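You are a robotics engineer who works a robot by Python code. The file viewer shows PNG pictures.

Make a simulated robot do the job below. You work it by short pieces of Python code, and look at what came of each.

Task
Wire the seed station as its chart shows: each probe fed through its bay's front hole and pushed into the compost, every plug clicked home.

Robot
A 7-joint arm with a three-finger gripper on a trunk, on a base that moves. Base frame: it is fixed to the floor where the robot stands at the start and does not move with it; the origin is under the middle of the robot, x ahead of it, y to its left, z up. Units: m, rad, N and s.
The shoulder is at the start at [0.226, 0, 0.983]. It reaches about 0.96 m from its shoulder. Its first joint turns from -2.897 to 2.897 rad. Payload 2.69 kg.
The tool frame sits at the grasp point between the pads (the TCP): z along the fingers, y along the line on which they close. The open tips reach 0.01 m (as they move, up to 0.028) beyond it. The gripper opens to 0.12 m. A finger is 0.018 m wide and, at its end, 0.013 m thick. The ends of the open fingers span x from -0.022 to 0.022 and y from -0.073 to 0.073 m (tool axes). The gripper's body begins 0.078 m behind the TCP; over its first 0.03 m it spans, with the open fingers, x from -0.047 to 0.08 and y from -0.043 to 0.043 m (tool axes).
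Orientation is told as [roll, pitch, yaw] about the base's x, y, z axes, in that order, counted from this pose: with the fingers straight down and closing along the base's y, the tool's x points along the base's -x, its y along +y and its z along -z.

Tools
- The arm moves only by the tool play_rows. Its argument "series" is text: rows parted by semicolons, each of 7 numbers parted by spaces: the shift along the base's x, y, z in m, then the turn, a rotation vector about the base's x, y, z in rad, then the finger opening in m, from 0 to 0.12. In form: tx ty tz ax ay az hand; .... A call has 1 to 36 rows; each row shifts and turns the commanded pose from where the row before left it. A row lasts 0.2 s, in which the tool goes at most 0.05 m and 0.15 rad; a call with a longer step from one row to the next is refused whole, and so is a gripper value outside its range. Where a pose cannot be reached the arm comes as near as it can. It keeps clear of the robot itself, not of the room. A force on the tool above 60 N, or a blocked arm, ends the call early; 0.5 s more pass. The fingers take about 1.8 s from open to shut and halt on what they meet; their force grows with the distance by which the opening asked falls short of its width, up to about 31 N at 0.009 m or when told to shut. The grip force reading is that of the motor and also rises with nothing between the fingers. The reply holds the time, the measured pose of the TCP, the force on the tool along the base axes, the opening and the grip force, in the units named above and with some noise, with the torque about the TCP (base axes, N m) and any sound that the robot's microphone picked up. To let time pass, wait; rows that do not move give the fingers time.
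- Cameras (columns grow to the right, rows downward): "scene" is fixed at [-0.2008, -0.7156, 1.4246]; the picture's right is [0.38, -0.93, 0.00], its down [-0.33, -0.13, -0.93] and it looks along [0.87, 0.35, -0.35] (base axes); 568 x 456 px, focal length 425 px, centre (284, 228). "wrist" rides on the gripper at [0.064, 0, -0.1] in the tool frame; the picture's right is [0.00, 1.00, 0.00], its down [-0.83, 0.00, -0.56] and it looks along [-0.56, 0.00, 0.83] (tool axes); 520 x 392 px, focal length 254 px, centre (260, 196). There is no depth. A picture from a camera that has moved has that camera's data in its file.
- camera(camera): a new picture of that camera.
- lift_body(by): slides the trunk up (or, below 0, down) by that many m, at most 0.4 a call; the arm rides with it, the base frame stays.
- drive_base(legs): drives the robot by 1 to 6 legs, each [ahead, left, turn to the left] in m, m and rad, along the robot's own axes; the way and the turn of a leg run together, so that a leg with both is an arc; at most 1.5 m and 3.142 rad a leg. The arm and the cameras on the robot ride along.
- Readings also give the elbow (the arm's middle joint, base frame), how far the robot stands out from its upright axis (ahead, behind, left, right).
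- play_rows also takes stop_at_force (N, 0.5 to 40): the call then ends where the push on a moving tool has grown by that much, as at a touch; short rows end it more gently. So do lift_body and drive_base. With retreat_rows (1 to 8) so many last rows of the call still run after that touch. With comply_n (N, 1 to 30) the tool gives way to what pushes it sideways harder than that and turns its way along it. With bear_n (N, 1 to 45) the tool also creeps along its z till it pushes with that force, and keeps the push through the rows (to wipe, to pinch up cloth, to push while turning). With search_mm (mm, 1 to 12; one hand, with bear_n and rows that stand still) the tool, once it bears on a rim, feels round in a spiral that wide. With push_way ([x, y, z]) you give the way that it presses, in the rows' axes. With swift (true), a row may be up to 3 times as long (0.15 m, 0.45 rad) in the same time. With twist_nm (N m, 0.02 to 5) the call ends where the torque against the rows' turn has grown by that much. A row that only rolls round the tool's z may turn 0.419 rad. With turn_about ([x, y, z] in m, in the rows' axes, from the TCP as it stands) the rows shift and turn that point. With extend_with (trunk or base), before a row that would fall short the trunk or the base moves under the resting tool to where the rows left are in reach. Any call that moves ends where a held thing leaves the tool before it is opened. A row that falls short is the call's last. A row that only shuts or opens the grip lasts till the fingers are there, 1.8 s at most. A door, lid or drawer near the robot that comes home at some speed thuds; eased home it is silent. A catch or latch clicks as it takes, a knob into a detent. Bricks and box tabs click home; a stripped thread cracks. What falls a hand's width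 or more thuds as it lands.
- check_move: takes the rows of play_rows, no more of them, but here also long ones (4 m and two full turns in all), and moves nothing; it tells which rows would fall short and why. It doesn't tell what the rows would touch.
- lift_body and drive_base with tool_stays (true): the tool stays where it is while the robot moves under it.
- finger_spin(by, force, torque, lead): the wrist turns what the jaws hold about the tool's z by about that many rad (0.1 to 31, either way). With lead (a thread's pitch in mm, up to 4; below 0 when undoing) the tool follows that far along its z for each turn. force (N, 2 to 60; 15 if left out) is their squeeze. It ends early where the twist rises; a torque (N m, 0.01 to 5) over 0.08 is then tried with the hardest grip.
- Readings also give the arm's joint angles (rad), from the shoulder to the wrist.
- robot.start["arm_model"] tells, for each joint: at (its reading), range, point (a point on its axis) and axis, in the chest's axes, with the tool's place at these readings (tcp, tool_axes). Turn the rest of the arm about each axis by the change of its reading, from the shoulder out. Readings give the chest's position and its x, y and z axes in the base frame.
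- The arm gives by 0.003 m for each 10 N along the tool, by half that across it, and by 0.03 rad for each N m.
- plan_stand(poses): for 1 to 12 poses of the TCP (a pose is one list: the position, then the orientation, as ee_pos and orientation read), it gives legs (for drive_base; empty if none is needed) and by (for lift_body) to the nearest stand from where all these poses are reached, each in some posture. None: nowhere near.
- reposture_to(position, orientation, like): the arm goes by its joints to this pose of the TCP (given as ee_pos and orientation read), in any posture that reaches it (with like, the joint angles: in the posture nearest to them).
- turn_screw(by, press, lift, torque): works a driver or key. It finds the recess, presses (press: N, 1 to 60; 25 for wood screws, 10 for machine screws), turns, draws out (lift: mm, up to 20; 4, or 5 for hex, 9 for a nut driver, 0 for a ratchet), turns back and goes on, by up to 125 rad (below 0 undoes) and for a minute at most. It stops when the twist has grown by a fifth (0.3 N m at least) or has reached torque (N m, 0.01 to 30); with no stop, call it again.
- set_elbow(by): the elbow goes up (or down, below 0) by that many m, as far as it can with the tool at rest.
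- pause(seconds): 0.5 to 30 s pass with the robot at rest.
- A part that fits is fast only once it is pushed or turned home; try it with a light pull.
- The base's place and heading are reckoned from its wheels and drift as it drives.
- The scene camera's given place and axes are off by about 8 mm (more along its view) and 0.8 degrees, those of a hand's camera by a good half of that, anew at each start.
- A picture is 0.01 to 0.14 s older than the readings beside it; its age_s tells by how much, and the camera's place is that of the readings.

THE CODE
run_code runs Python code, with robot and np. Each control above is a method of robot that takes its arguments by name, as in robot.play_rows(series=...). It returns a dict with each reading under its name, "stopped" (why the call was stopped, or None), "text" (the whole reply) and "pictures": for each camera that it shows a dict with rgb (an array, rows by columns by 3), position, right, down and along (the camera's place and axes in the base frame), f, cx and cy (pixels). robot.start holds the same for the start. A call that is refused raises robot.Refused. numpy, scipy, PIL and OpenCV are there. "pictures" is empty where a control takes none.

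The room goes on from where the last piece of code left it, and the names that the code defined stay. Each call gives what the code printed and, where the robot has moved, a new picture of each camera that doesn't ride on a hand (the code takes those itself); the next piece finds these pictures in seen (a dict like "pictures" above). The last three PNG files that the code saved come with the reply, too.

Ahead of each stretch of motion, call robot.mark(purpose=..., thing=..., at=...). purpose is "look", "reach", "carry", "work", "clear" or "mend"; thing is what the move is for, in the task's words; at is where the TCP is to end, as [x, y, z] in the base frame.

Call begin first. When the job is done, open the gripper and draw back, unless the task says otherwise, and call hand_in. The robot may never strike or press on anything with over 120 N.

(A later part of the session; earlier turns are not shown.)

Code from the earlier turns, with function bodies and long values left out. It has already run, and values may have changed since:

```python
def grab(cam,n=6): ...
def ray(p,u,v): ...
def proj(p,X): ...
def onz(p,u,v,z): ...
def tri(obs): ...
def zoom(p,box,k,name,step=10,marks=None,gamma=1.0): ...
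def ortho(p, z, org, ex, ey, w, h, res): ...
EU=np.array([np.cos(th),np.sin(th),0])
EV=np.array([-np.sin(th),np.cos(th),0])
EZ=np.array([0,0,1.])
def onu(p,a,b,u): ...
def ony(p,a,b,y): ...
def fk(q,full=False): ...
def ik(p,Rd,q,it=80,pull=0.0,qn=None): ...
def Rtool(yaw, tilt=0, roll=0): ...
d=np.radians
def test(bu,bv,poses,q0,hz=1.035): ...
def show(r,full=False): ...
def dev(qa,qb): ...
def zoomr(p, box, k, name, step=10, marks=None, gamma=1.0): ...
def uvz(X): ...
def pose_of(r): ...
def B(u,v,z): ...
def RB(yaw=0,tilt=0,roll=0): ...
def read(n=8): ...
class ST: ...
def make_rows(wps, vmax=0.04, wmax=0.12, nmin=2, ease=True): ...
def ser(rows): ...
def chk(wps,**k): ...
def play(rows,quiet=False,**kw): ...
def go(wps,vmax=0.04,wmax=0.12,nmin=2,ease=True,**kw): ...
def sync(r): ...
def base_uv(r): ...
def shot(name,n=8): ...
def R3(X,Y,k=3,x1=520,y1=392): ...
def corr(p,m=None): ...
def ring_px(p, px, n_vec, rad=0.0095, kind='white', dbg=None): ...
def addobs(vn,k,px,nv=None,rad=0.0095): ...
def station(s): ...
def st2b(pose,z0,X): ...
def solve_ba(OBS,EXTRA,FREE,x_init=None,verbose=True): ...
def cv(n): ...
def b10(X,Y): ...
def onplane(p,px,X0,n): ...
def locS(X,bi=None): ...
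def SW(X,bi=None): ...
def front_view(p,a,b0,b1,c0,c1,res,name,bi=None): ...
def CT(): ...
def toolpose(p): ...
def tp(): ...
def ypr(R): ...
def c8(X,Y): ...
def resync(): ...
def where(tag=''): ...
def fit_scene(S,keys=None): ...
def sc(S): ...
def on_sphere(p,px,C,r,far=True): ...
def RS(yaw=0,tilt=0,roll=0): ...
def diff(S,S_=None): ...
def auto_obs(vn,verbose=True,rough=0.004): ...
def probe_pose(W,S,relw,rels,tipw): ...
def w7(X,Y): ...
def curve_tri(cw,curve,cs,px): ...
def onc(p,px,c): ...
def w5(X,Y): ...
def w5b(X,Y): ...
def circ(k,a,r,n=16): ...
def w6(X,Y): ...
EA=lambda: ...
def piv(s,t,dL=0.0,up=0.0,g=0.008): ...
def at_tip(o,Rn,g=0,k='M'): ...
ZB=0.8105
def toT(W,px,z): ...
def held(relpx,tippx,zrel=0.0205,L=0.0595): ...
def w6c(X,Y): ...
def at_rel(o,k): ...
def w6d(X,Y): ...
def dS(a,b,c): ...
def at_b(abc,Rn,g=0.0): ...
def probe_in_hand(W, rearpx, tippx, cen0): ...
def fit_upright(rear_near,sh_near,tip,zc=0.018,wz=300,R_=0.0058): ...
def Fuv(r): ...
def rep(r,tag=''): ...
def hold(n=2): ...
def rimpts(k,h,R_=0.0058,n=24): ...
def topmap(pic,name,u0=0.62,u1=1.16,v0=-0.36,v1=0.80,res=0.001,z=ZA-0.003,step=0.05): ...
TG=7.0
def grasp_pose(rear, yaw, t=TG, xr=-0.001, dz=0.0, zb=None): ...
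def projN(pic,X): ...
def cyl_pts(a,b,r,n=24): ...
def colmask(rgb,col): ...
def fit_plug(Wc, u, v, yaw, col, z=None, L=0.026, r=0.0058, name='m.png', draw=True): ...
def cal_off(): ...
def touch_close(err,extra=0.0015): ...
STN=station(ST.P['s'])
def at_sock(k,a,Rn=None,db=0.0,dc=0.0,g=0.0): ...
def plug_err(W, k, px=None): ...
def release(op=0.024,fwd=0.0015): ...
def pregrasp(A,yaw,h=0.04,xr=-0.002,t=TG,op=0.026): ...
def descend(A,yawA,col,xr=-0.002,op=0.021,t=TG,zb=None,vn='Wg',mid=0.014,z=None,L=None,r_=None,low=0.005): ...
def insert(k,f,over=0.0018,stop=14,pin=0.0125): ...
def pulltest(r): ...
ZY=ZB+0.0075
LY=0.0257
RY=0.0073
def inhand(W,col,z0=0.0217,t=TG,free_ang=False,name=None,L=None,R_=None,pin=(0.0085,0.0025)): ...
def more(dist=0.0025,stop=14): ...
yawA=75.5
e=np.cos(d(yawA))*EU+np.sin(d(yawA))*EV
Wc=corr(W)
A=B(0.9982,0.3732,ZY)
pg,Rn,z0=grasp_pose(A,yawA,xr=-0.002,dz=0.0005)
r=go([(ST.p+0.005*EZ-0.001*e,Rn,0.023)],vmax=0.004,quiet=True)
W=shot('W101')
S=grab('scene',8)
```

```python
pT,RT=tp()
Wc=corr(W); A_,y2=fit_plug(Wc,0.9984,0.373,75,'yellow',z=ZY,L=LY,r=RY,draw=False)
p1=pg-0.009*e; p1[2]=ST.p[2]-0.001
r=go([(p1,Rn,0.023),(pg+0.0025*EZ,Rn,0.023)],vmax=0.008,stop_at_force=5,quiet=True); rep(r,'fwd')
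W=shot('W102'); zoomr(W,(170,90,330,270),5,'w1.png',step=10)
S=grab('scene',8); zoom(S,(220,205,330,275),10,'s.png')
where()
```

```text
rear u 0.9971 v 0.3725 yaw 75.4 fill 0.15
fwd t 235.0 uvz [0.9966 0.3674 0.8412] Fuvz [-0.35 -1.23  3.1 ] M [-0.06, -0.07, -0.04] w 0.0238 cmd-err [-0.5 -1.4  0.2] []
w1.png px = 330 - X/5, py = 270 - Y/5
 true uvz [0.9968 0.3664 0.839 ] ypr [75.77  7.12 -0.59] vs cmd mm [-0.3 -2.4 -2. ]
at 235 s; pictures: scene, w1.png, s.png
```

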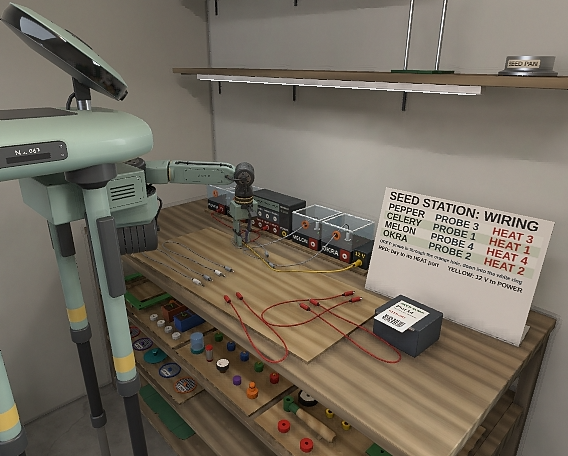

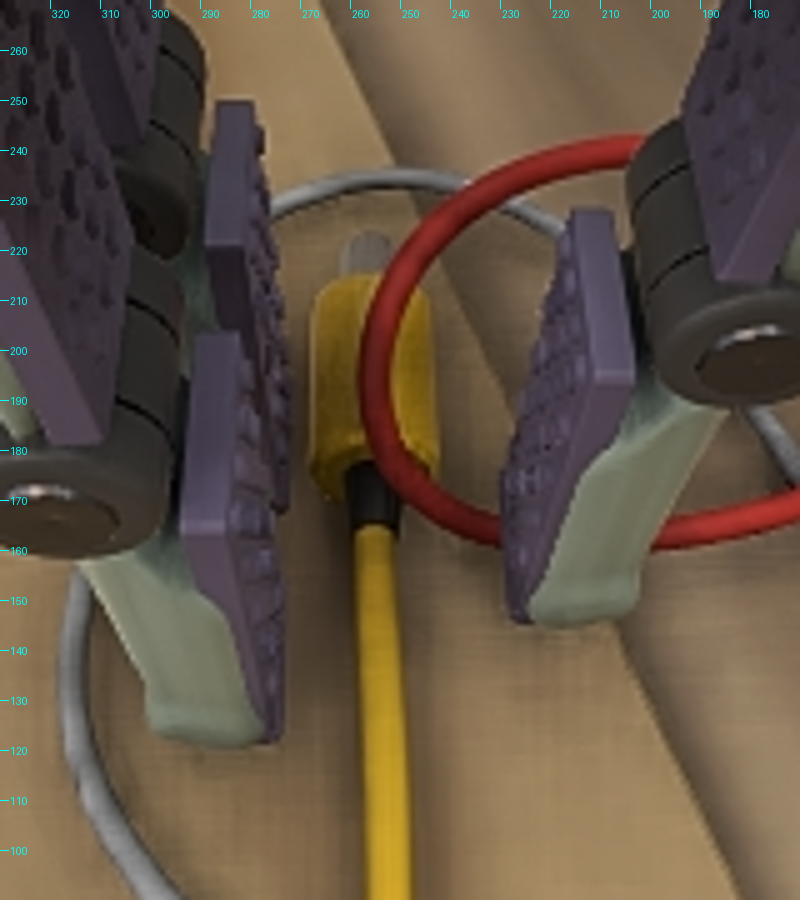

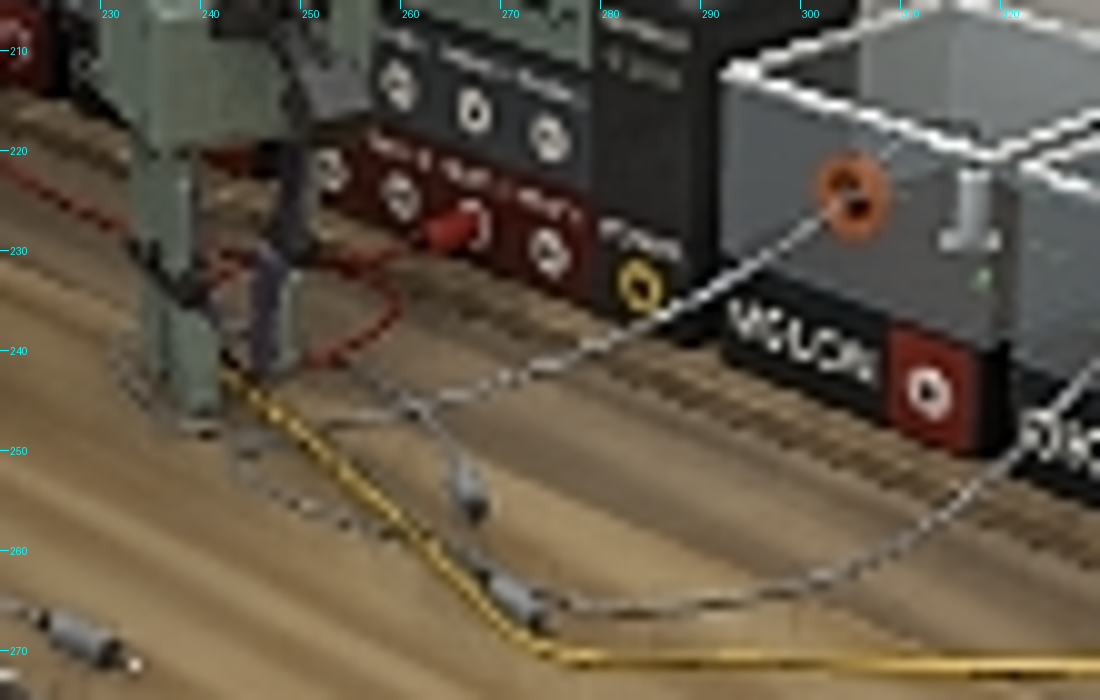

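```python
Wc=corr(W); pT,RT=toolpose(W)
Ar=onz(Wc,255.7,175.5,ZY); print('rear',uvz(Ar),RT.T@(Ar-pT))
yl=Rn[:,1]
robot.mark(purpose='mend',thing='yellow plug, drawn out from under the red curl',at=[float(x) for x in B(0.905,0.365,0.84)])
pp,Rp,_=grasp_pose(Ar,yawA,t=5,xr=-0.0245,dz=0.0)
r=go([(ST.p+0.006*EZ,Rn,0.02),(pp+0.007*EZ,Rp,0.018)],vmax=0.008,quiet=True); rep(r,'back')
W=shot('W103'); zoomr(W,(170,90,330,270),5,'w1.png',step=10)
where(); print(uvz(pp))
```

```text
rear [0.9969 0.3767 0.818 ] [-0.0073  0.0027  0.0221]
back t 236.8 uvz [0.9905 0.3505 0.8418] Fuvz [-0.3  0.2  0.6] M [0.01, 0.0, -0.02] w 0.0177 cmd-err [ 0.1 -0.9 -2.5] []
w1.png px = 330 - X/5, py = 270 - Y/5
 true uvz [0.9909 0.3487 0.843 ] ypr [75.71  5.02 -0.28] vs cmd mm [ 0.6 -2.7 -1.3]
[0.9903 0.3514 0.8373]
at 237 s; pictures: scene, w1.png
```

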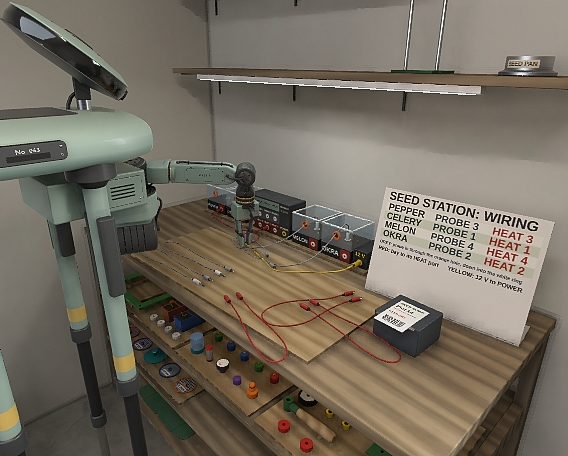

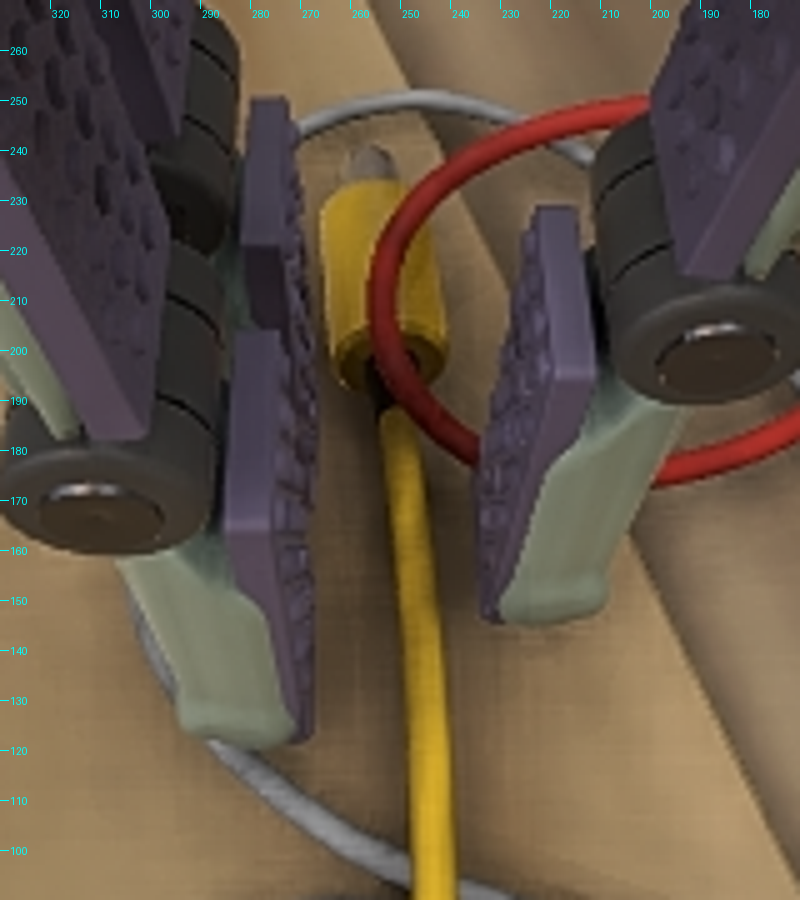

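```python
r=go([(ST.p-0.002*yl-0.0015*e,Rp,0.009)],nmin=3,quiet=True)
r=go([(ST.p-0.008*EZ,Rp,0.009)],vmax=0.003,stop_at_force=2.5,quiet=True); rep(r,'touch')
W=shot('W104'); zoomr(W,(190,100,310,250),6,'w1.png',step=10)
where()
```

```text
touch t 238.8 uvz [0.992  0.349  0.8376] Fuvz [-0.03 -0.45  1.  ] M [0.02, 0.04, -0.03] w 0.009 cmd-err [0. 0. 0.] ['stopped in row 3: the force on the tool chang']
w1.png px = 310 - X/6, py = 250 - Y/6
 true uvz [0.9929 0.347  0.837 ] ypr [75.63  4.95 -0.14] vs cmd mm [ 0.9 -2.  -0.6]
at 239 s; pictures: scene, w1.png
```

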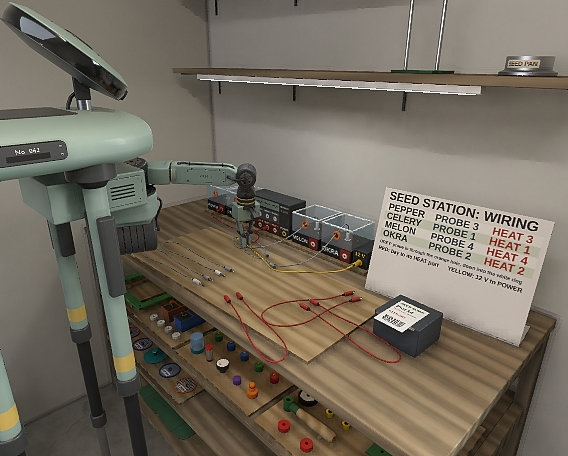

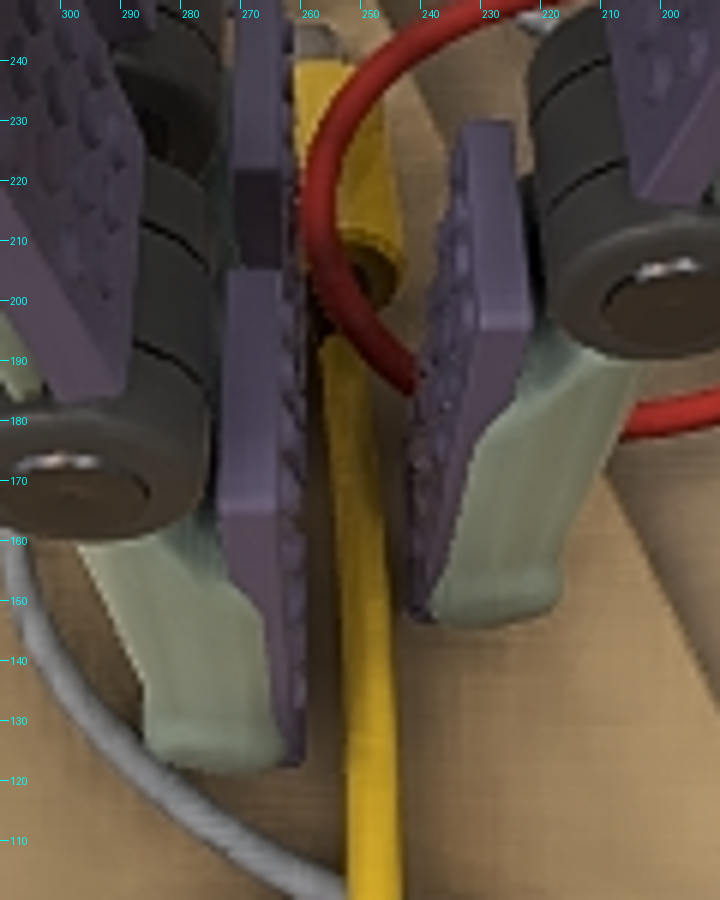

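```python
r=play([[0,0,0,0,0,0,0.0]],quiet=True); rep(r,'close')
r=go([(ST.p+0.008*EZ-0.001*e,Rp,0.0),(ST.p+0.012*EZ-0.035*e-0.012*EU,RB(72,5),0.0)],vmax=0.012,stop_at_force=5,quiet=True); rep(r,'back')
W=shot('W105'); zoomr(W,(150,90,350,300),5,'w1.png',step=10)
S=grab('scene',8); zoom(S,(200,205,330,285),9,'s.png')
```

```text
close t 239.6 uvz [0.9917 0.3487 0.8375] Fuvz [-0.52 -0.16  0.5 ] M [0.0, 0.01, -0.02] w 0.003 cmd-err [-0.3 -0.3 -0.1] []
back t 241.9 uvz [0.9717 0.3136 0.8501] Fuvz [-0.03 -0.45  0.1 ] M [-0.04, 0.01, 0.02] w 0.003 cmd-err [ 0.5 -1.6  0.5] []
w1.png px = 350 - X/5, py = 300 - Y/5
at 242 s; pictures: scene, w1.png, s.png
```

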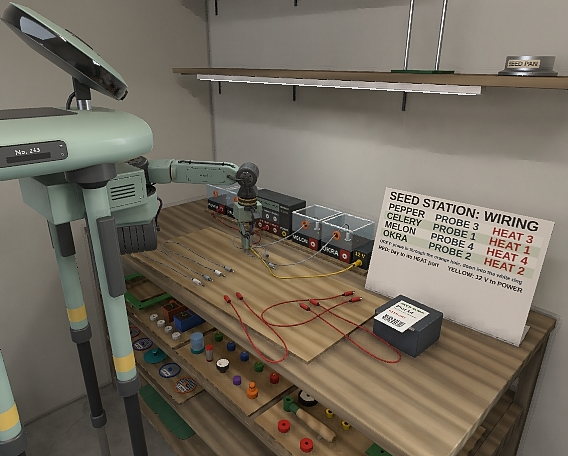

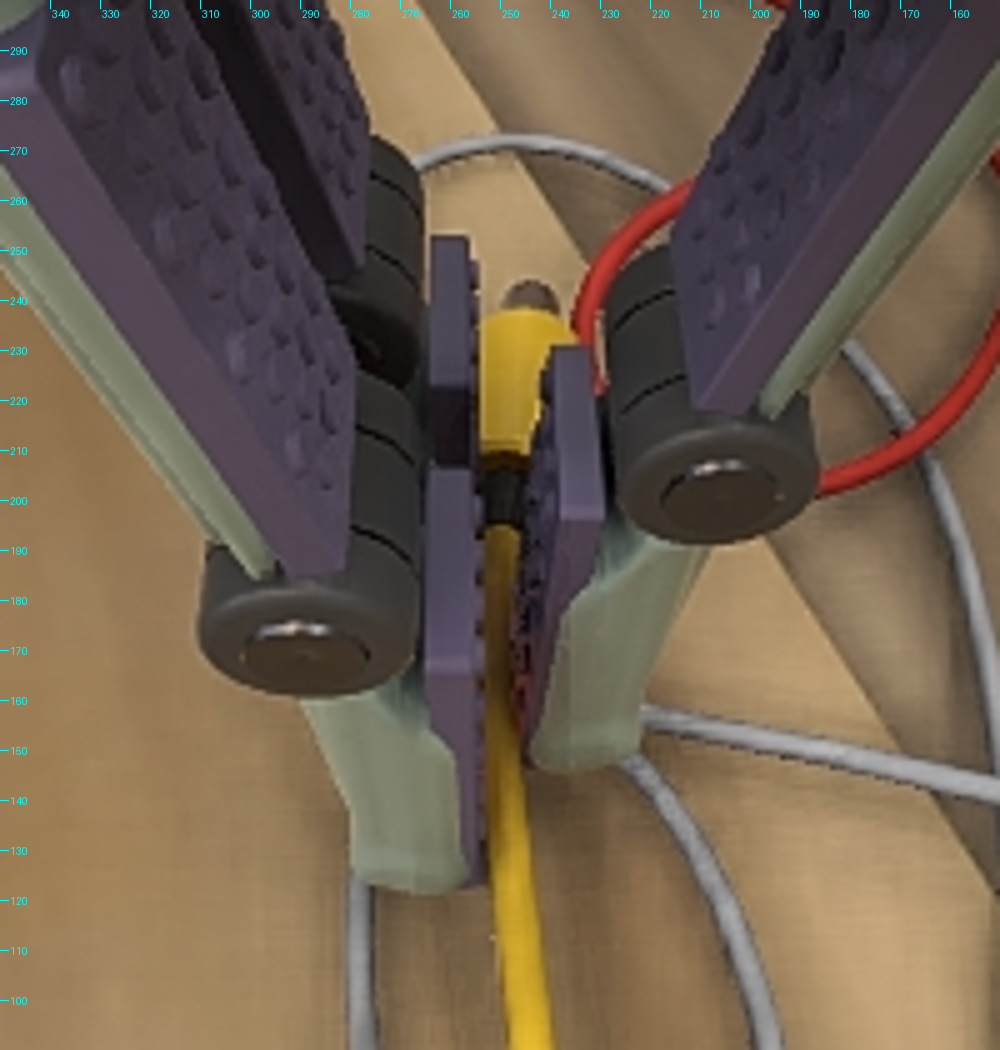

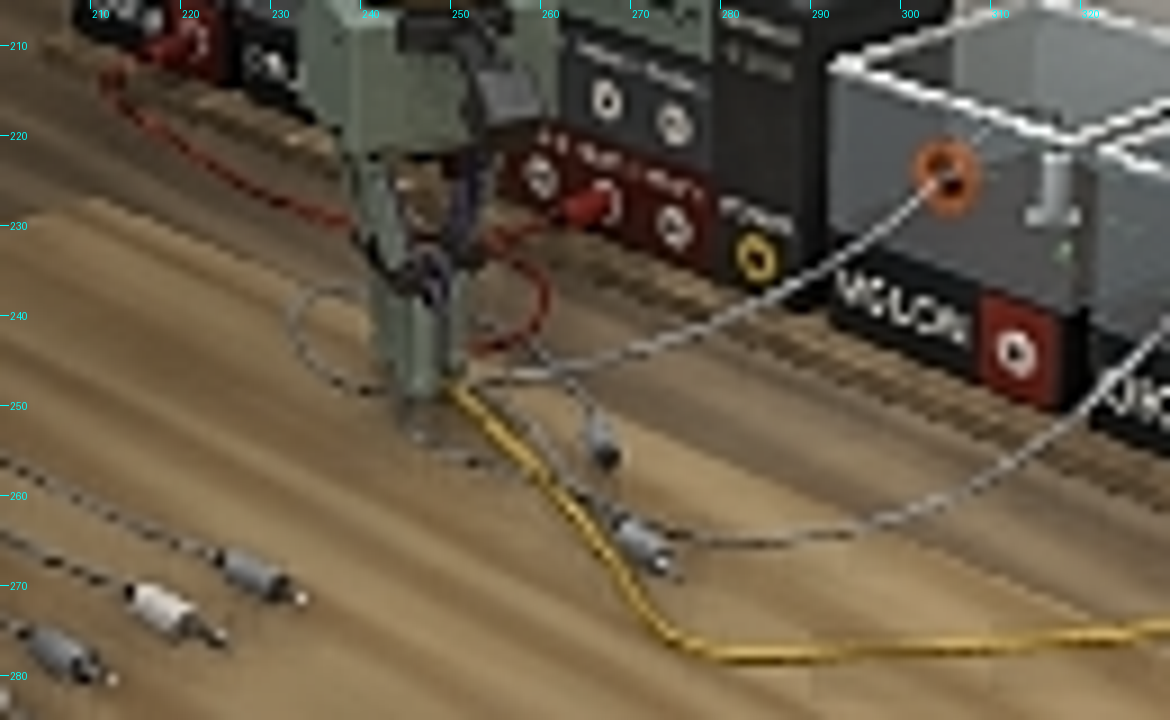

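```python
Rl=RB(66,TG)
pl=B(0.902,0.330,0.8405)
r=go([(B(0.935,0.322,0.856),RB(69,6),0.0),(pl,Rl,0.0)],vmax=0.02,quiet=True); rep(r,'lay')
r=go([(ST.p+0.001*EZ,Rl,0.026)],nmin=3,quiet=True); rep(r,'open')
W=shot('W106'); Wc=corr(W); pT,RT=toolpose(W)
zoomr(W,(150,90,350,300),5,'w1.png',step=10)
A0=pT+RT@np.array([-0.029,-0.001,0.026])
A,yawA=fit_plug(Wc,A0@EU,A0@EV,60,'yellow',z=ZY,L=LY,r=RY)
```

```text
lay t 243.6 uvz [0.9024 0.329  0.8408] Fuvz [-0.04  0.09  0.7 ] M [0.0, 0.02, 0.0] w 0.003 cmd-err [ 0.4 -1.   0.3] []
open t 244.9 uvz [0.9022 0.3285 0.8414] Fuvz [-0.04  0.09 -0.1 ] M [0.02, 0.01, -0.01] w 0.0263 cmd-err [ 0.2 -1.5 -0.1] []
w1.png px = 350 - X/5, py = 300 - Y/5
rear u 0.9079 v 0.3536 yaw 78.5 fill 0.17
at 245 s; pictures: scene, w1.png, m.png
```

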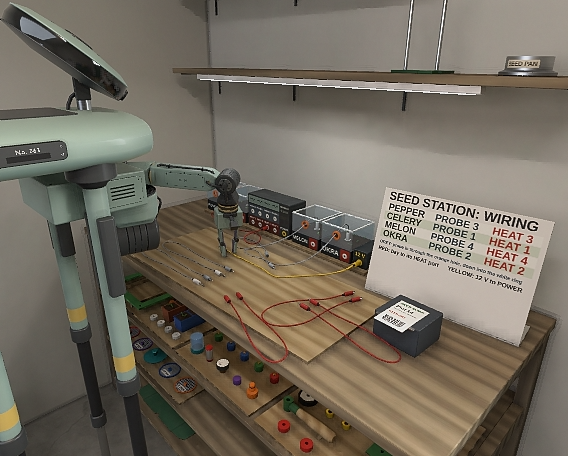

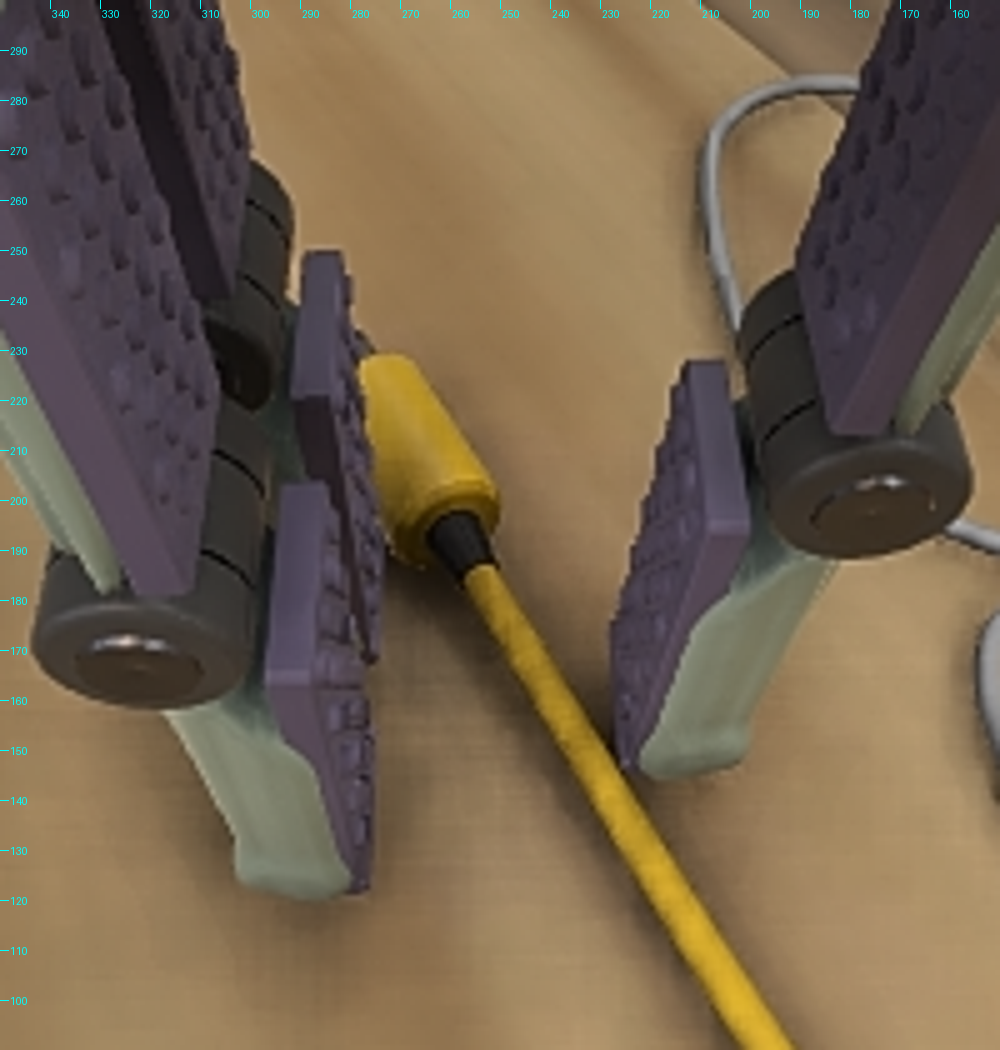

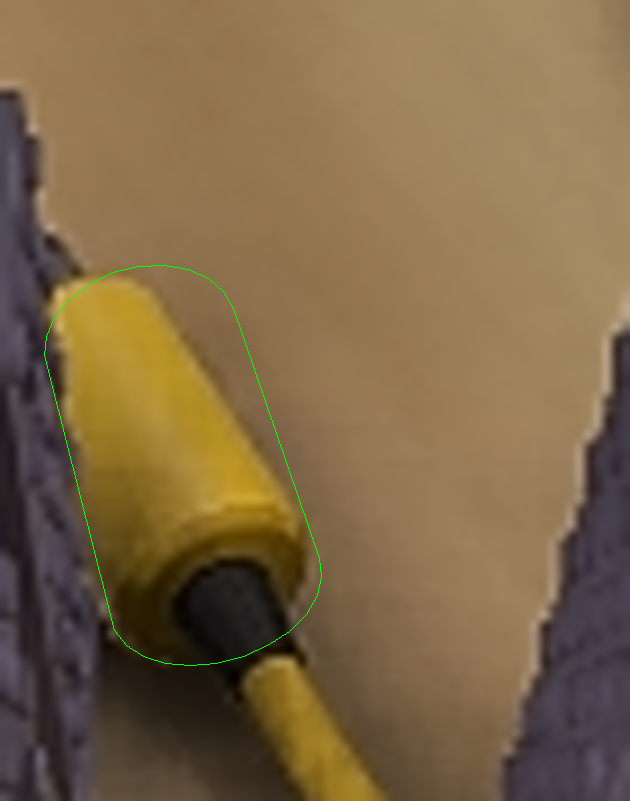

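```python
a1=onz(Wc,260.5,196,ZY); a2=onz(Wc,253.5,185.5,ZY); a3=onz(Wc,250.5,201,ZY+0.002); a4=onz(Wc,267,226,ZY+0.002)
print(uvz(a1),uvz(a2),[np.degrees(np.arctan2((p-q)@EV,(p-q)@EU)) for p,q in ((a1,a2),(a4,a3))])
yawA=float(np.degrees(np.arctan2((a4-a3)@EV,(a4-a3)@EU))); A=a1
pg,Rn,z0=grasp_pose(A,yawA,xr=-0.002)
robot.mark(purpose='reach',thing='yellow plug, by its body',at=[float(x) for x in pg])
r=go([(ST.p+0.016*EZ+0.3*(pg-ST.p),RB(66+0.5*(yawA-66),TG),0.026),(pg+0.016*EZ,Rn,0.025),(pg+0.006*EZ,Rn,0.025)],vmax=0.02,wmax=0.14,quiet=True); rep(r,'near')
W=shot('W107'); Wc=corr(W); pT,RT=toolpose(W)
A2,y2=fit_plug(Wc,A@EU,A@EV,yawA,'yellow',z=ZY,L=LY,r=RY)
pg2,_,_=grasp_pose(A2,yawA,xr=-0.002); err=pg2-pT; print(uvz(err)*1000,y2-ypr(RT)[0])
```

```text
[0.9082 0.3552 0.818 ] [0.9086 0.346  0.818 ] [np.float64(92.4242618561507), np.float64(90.57812520629807)]
near t 246.6 uvz [0.9081 0.3505 0.8447] Fuvz [-0.64 -0.27 -0.9 ] M [-0.05, 0.0, 0.0] w 0.0263 cmd-err [-0.1 -0.2  0.7] []
rear u 0.9123 v 0.3473 yaw 98.9 fill 0.59
[ 3.9086 -4.5648 -4.9945] 8.18714159157794
at 247 s; pictures: scene, m.png
```

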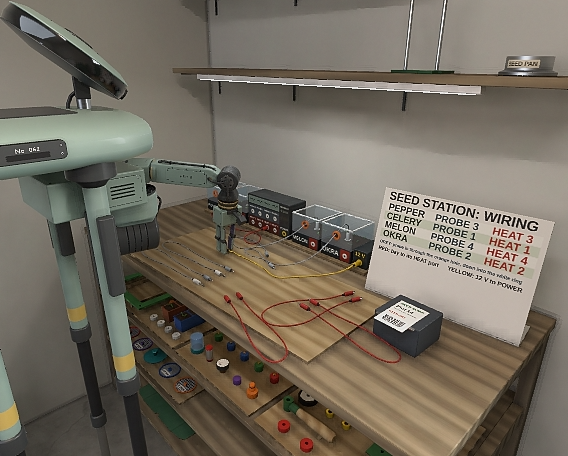

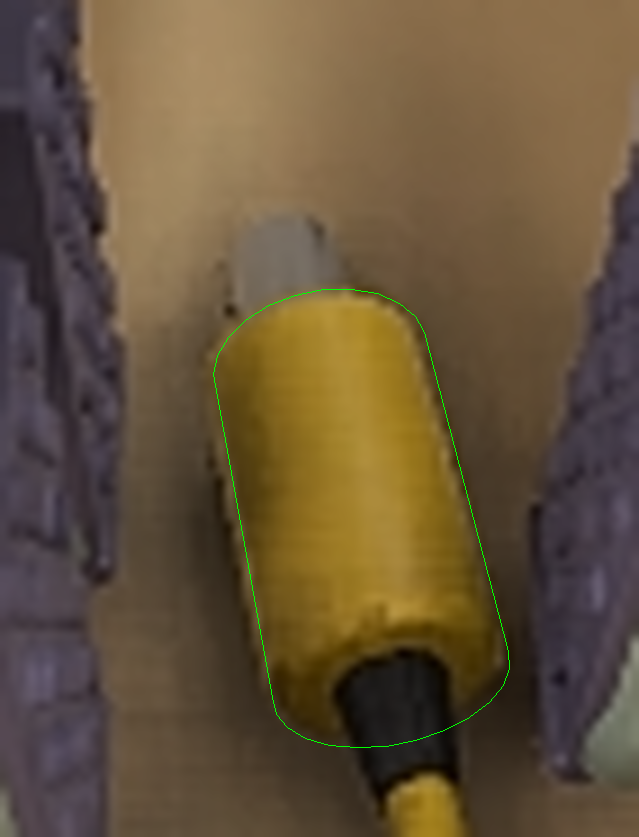

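```python
pg2,Rn,_=grasp_pose(A2,y2,xr=-0.002); err=pg2-pT
r=go([(ST.p+err+0.003*EZ,Rn,0.025)],vmax=0.008,wmax=0.08,quiet=True)
r=touch_close(np.array([0,0,-0.003]))
W=shot('W108'); pT,RT=toolpose(W)
z0=0.025-(RY-0.022*np.sin(d(TG)))/np.cos(d(TG)); print(z0,(pT[2]-(ZB+RY))/np.cos(d(TG)))
aT,eT=inhand(W,'yellow',z0=z0,t=TG,name='w1.png',L=LY,R_=RY,pin=(0.012,0.0037))
S=grab('scene',8); zoom(S,(200,205,370,295),7,'s.png')
```

```text
touch t 248.5 uvz [0.9119 0.3444 0.84  ] Fuvz [ 0.27 -0.64  0.6 ] M [-0.01, 0.02, 0.01] w 0.0263 cmd-err [0. 0. 0.] ['stopped in row 2: the force on the tool chang']
close t 249.5 uvz [0.9119 0.3444 0.84  ] Fuvz [0.25 0.06 0.09] M [0.0, -0.04, 0.0] w 0.0152 cmd-err [0. 0. 0.] []
0.02034643861401431 0.022093924133075416
in hand: xr -2.6 y -0.1 ang 7.0
at 250 s; pictures: scene, w1.png, s.png
```

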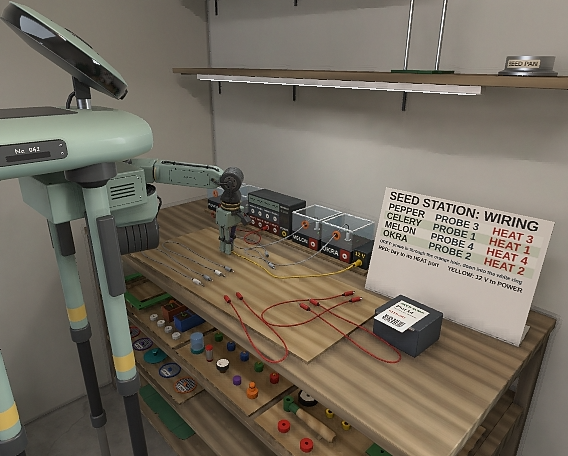

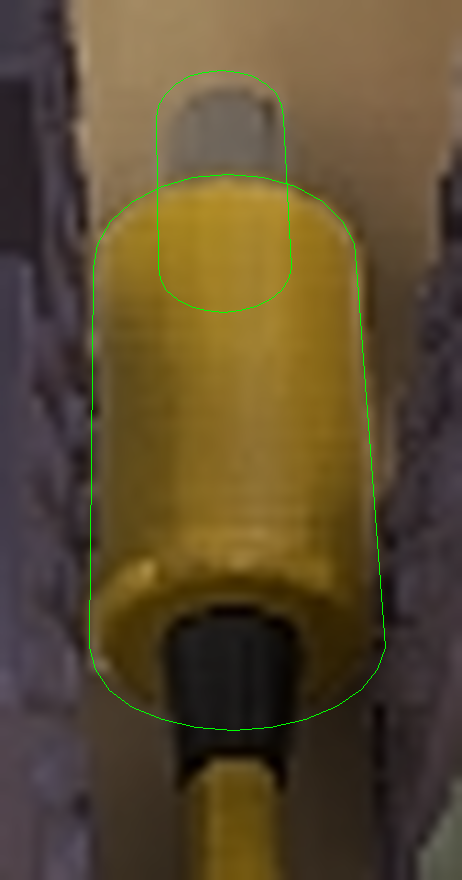

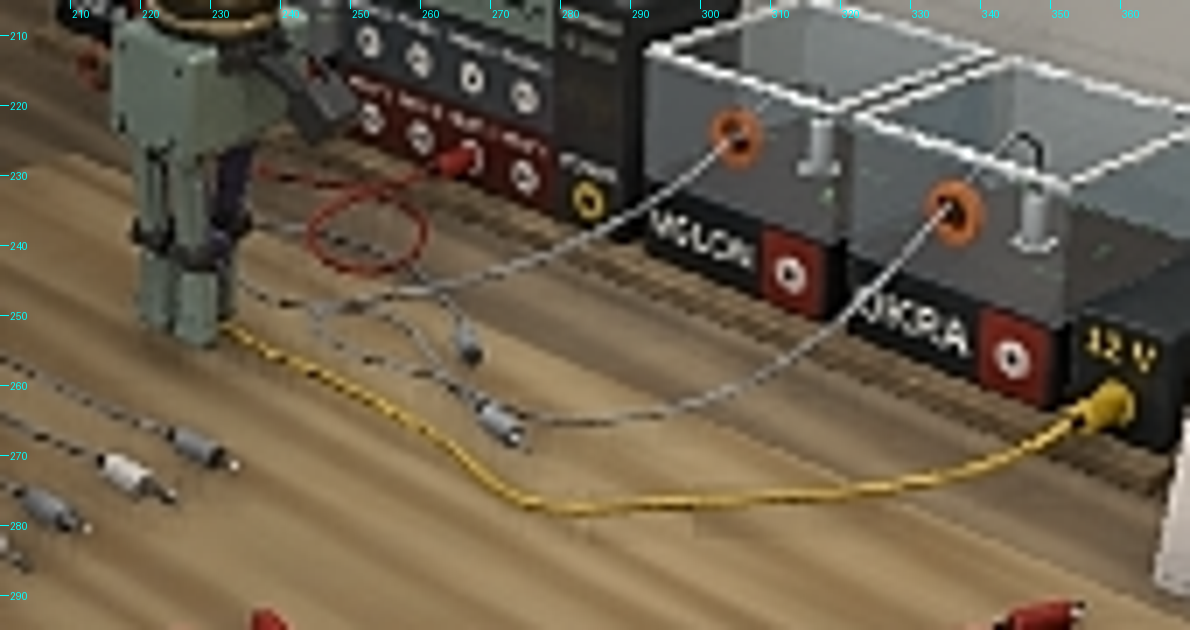

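```python
aT,eT=inhand(W,'yellow',z0=0.0213,t=TG,L=LY,R_=RY)
faceT=aT+LY*eT; faceT[1]=0.0002; print(faceT)
pre=at_sock('pw',-0.022)
robot.mark(purpose='carry',thing='yellow plug, to POWER',at=[float(x) for x in at_sock('pw',0)[0]])
wps=[(ST.p+0.025*EZ+0.004*EU,RB(92,TG),0.0),(B(0.965,0.335,0.895),RB(45,TG),0.0),(pre[0]-0.03*EA()+0.018*EZ+0.010*EV,RS(5,TG),0.0),pre]
r=go(wps,vmax=0.035,wmax=0.13,quiet=True); rep(r,'pre')
W=shot('W109'); Wc=corr(W)
zoomr(W,(0,0,520,392),2,'w.png',step=40,marks=[proj(Wc,SW(STN[k])) for k in ('h2','h3','h4','pw','sM')])
zoomr(W,(225,160,280,250),11,'w1.png',step=5,marks=[proj(Wc,SW(STN['pw']))])
f=plug_err(W,'pw'); print(proj(Wc,SW(STN['pw'])))
S=grab('scene',8); zoom(S,(200,185,370,295),7,'s.png')
```

```text
in hand: xr -3.2 y -0.2 ang 7.0
[-0.0287  0.0002  0.0248]
pre t 253.2 uvz [1.0834 0.2939 0.8534] Fuvz [-0.32 -0.03 -0.5 ] M [-0.01, 0.0, 0.02] w 0.0152 cmd-err [ 1.7 -1.2 -0. ] []
w.png px = 520 - X/2, py = 392 - Y/2
w1.png px = 280 - X/11, py = 250 - Y/11
face rel socket abc mm [-20.8  -1.   -1.6] ypr [0.28 7.35 0.1 ]
[254.227  227.9602]
at 253 s; pictures: scene, w.png, w1.png, s.png
```

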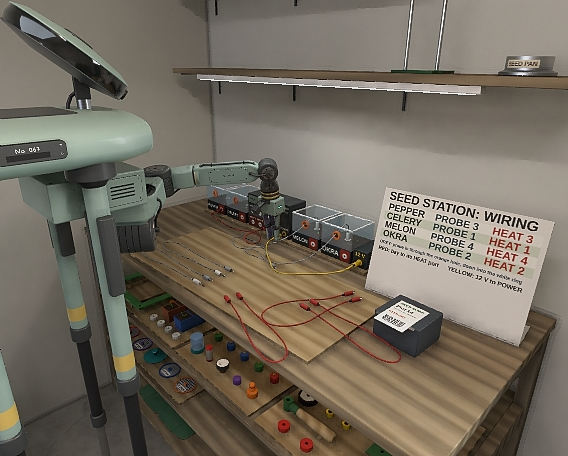

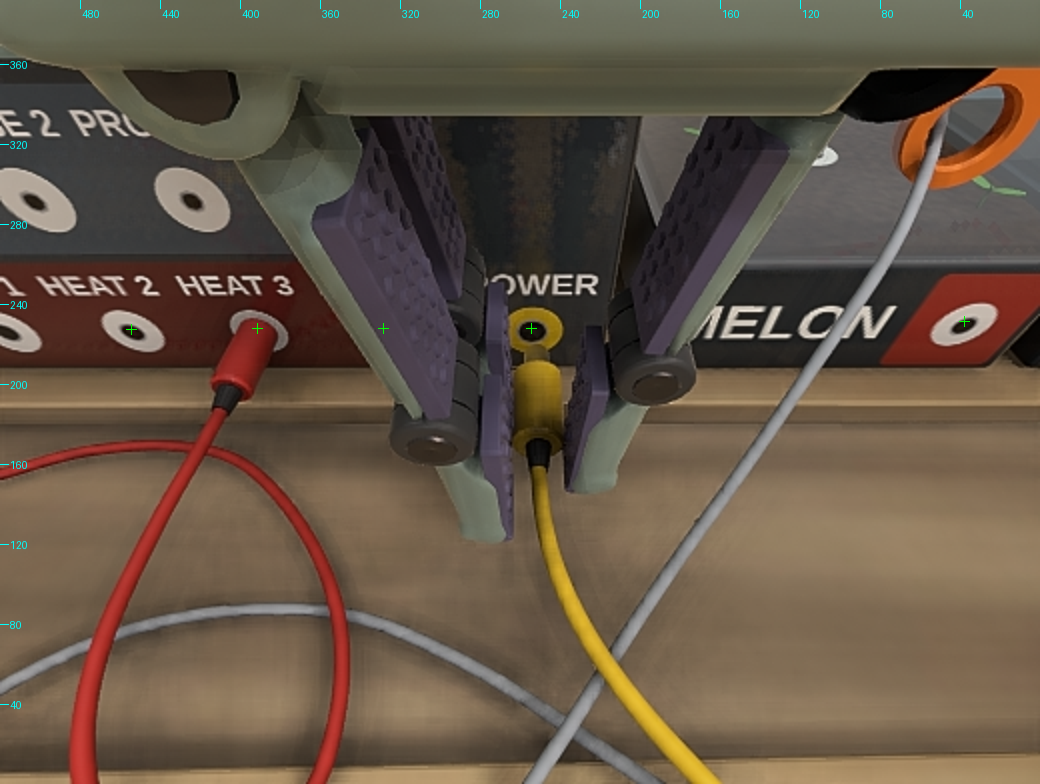

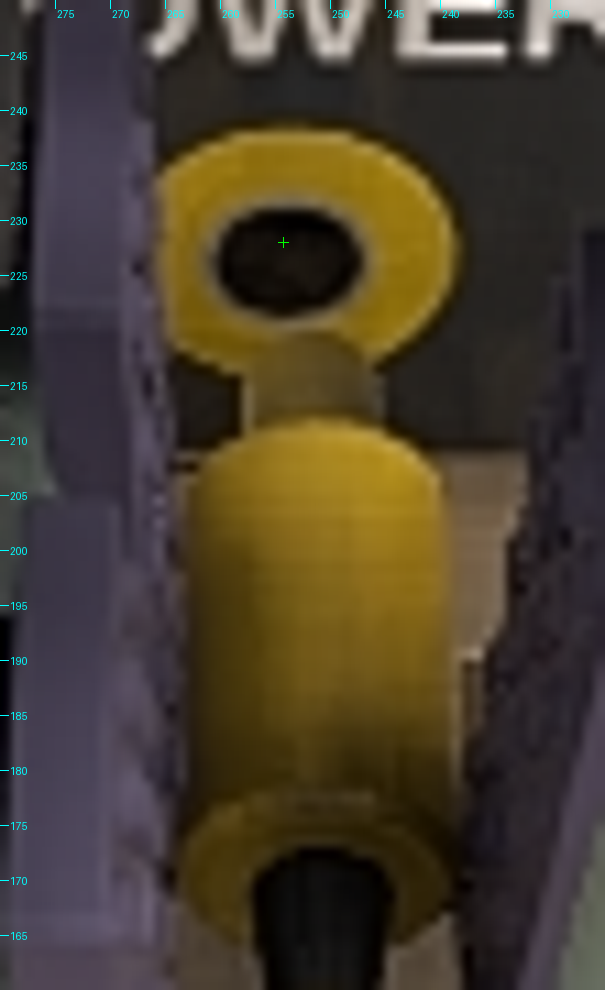

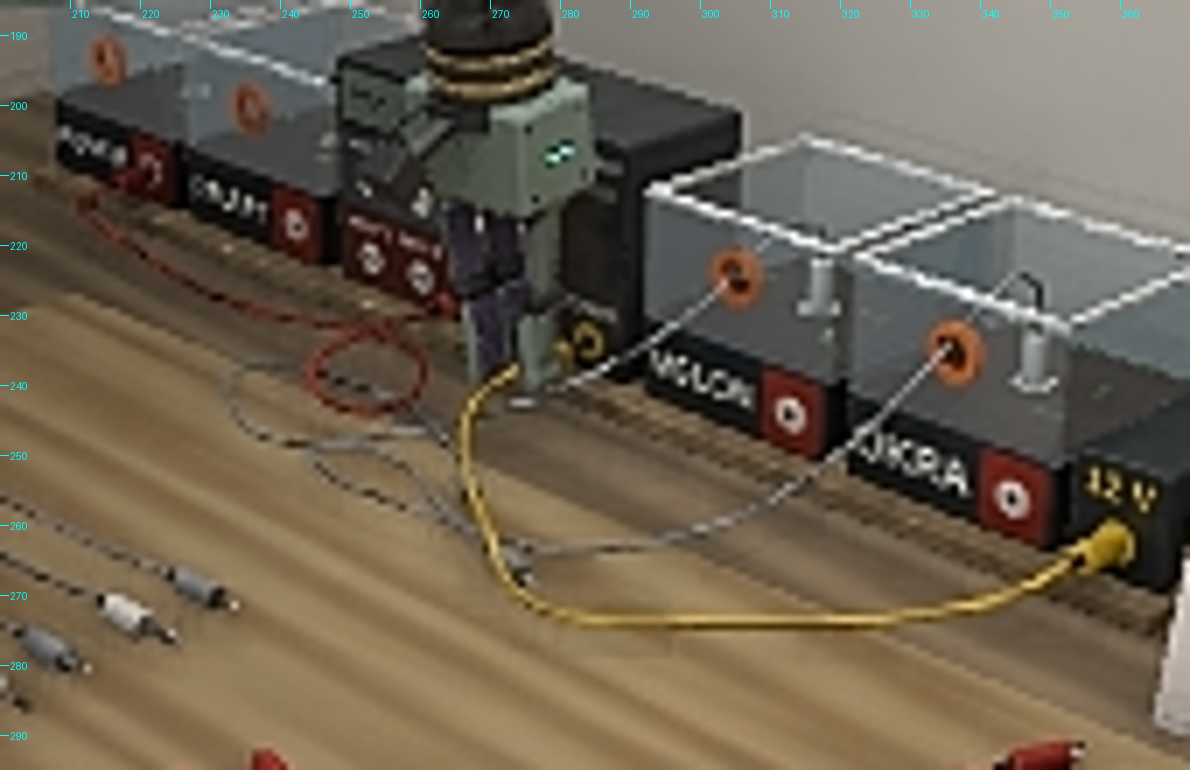

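```python
f=plug_err(W,'pw',(253.7,227.1))
r=insert('pw',f,pin=0.016,over=0.0025,stop=16)
if 'snap' not in r['text'] and r['stopped'] is None: r=more(0.002)
W=shot('W110'); Wc=corr(W)
zoomr(W,(225,160,280,235),12,'w1.png',step=5,marks=[proj(Wc,SW(STN['pw']))])
f=plug_err(W,'pw')
if 'snap' in r['text']: r=pulltest(r)
S=grab('scene',12); Sc=sc(S)
topmap(Sc,'m.png',u0=0.60,u1=1.16,v0=-0.45,v1=0.45,res=0.0007)
```

```text
face rel socket abc mm [-20.8  -0.7  -0.9] ypr [0.28 7.35 0.1 ]
push t 255.5 uvz [1.1026 0.2966 0.8556] Fuvz [-11.52   1.3    0.8 ] M [0.11, 0.22, 0.1] w 0.0152 cmd-err [-2.4  0.8  1.3] ['heard: snap']
w1.png px = 280 - X/12, py = 235 - Y/12
face rel socket abc mm [-0.3  1.1  1.3] ypr [0.44 6.68 0.21]
pull t 256.8 uvz [1.1023 0.2965 0.8552] Fuvz [ 2.47  1.75 -0.29] M [0.06, 0.0, 0.09] w 0.0152 cmd-err [2.2 0.7 0.9] []
moved out mm 0.3
m.png u = 1.160 - Y*0.0007, v = 0.450 - X*0.0007
at 257 s; pictures: scene, w1.png, m.png
```

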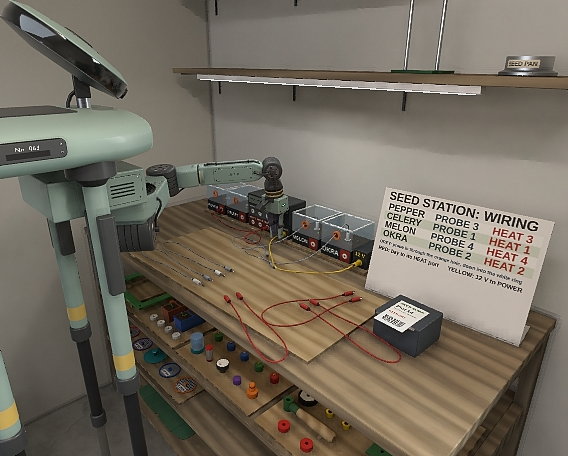

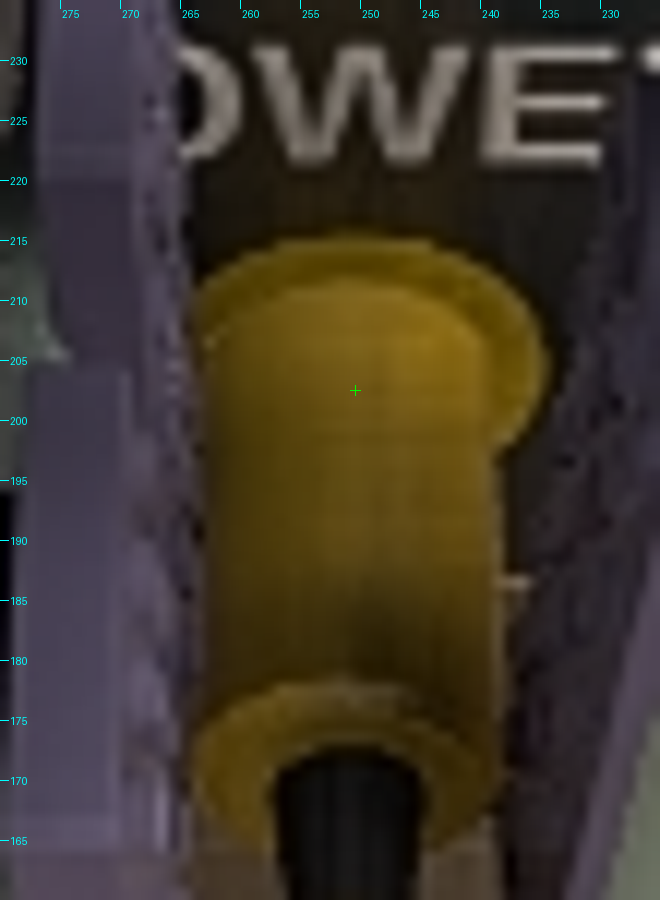

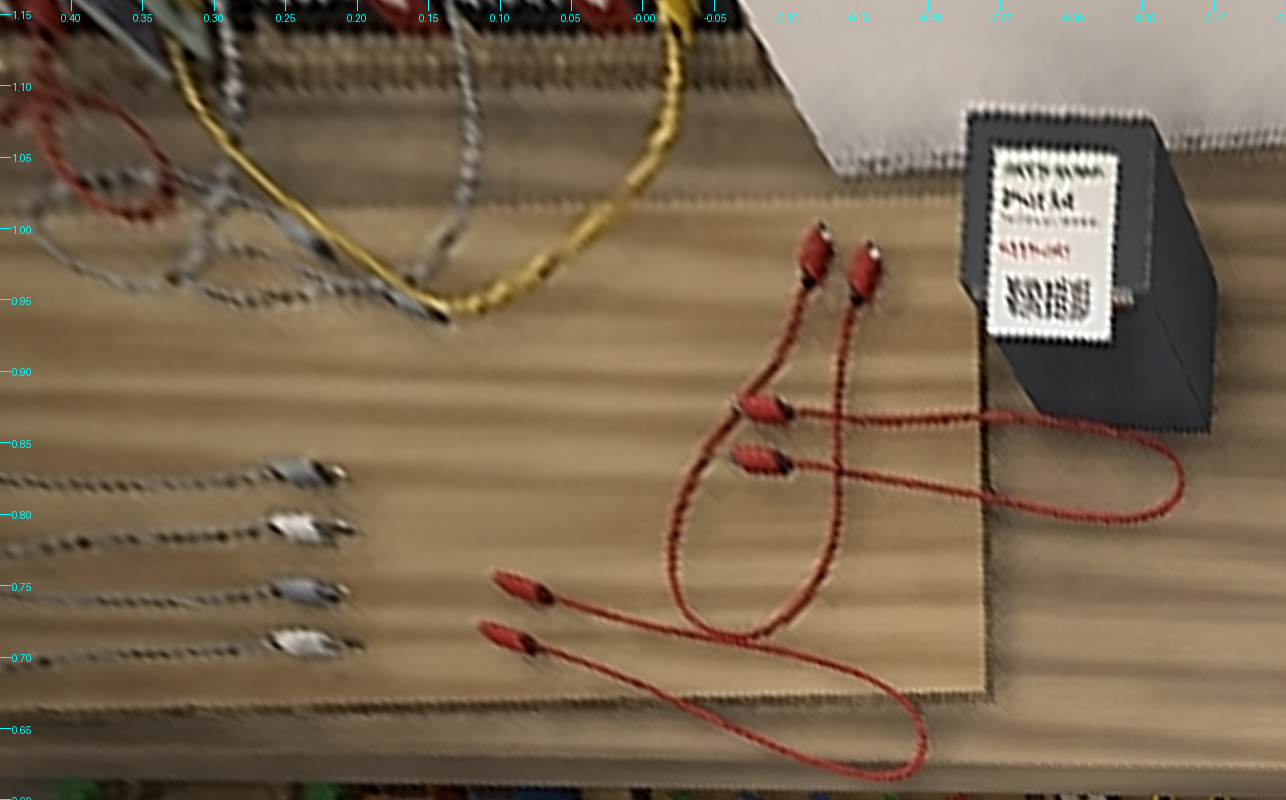

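```python
release(op=0.026,fwd=0.002)
robot.mark(purpose='reach',thing='next red lead',at=[float(x) for x in B(0.745,0.07,0.84)])
wps=[(ST.p+0.035*EZ-0.012*EA(),ST.R,0.028),(B(1.02,0.25,0.93),RB(8,TG),0.028),(B(0.965,0.20,0.935),RB(20,TG),0.028)]
r=go(wps,vmax=0.04,wmax=0.14,quiet=True); rep(r,'pass')
W=shot('W111'); Wc=corr(W)
zoomr(W,(0,0,520,392),2,'w.png',step=40)
topmap(Wc,'m2.png',u0=0.88,u1=1.12,v0=0.06,v1=0.44,res=0.0003,z=ZB+0.004,step=0.02)
```

```text
open t 257.8 uvz [1.104 0.296 0.854] Fuvz [ 0.11  0.26 -0.6 ] M [-0.02, 0.01, -0.03] w 0.0258 cmd-err [ 2.   0.2 -0.3] []
pass t 260.0 uvz [0.9653 0.1997 0.9347] Fuvz [0.72 0.09 0.5 ] M [0.0, 0.04, -0.03] w 0.0286 cmd-err [ 0.3 -0.3 -0.3] []
w.png px = 520 - X/2, py = 392 - Y/2
m2.png u = 1.120 - Y*0.0003, v = 0.440 - X*0.0003
at 260 s; pictures: scene, w.png, m2.png
```

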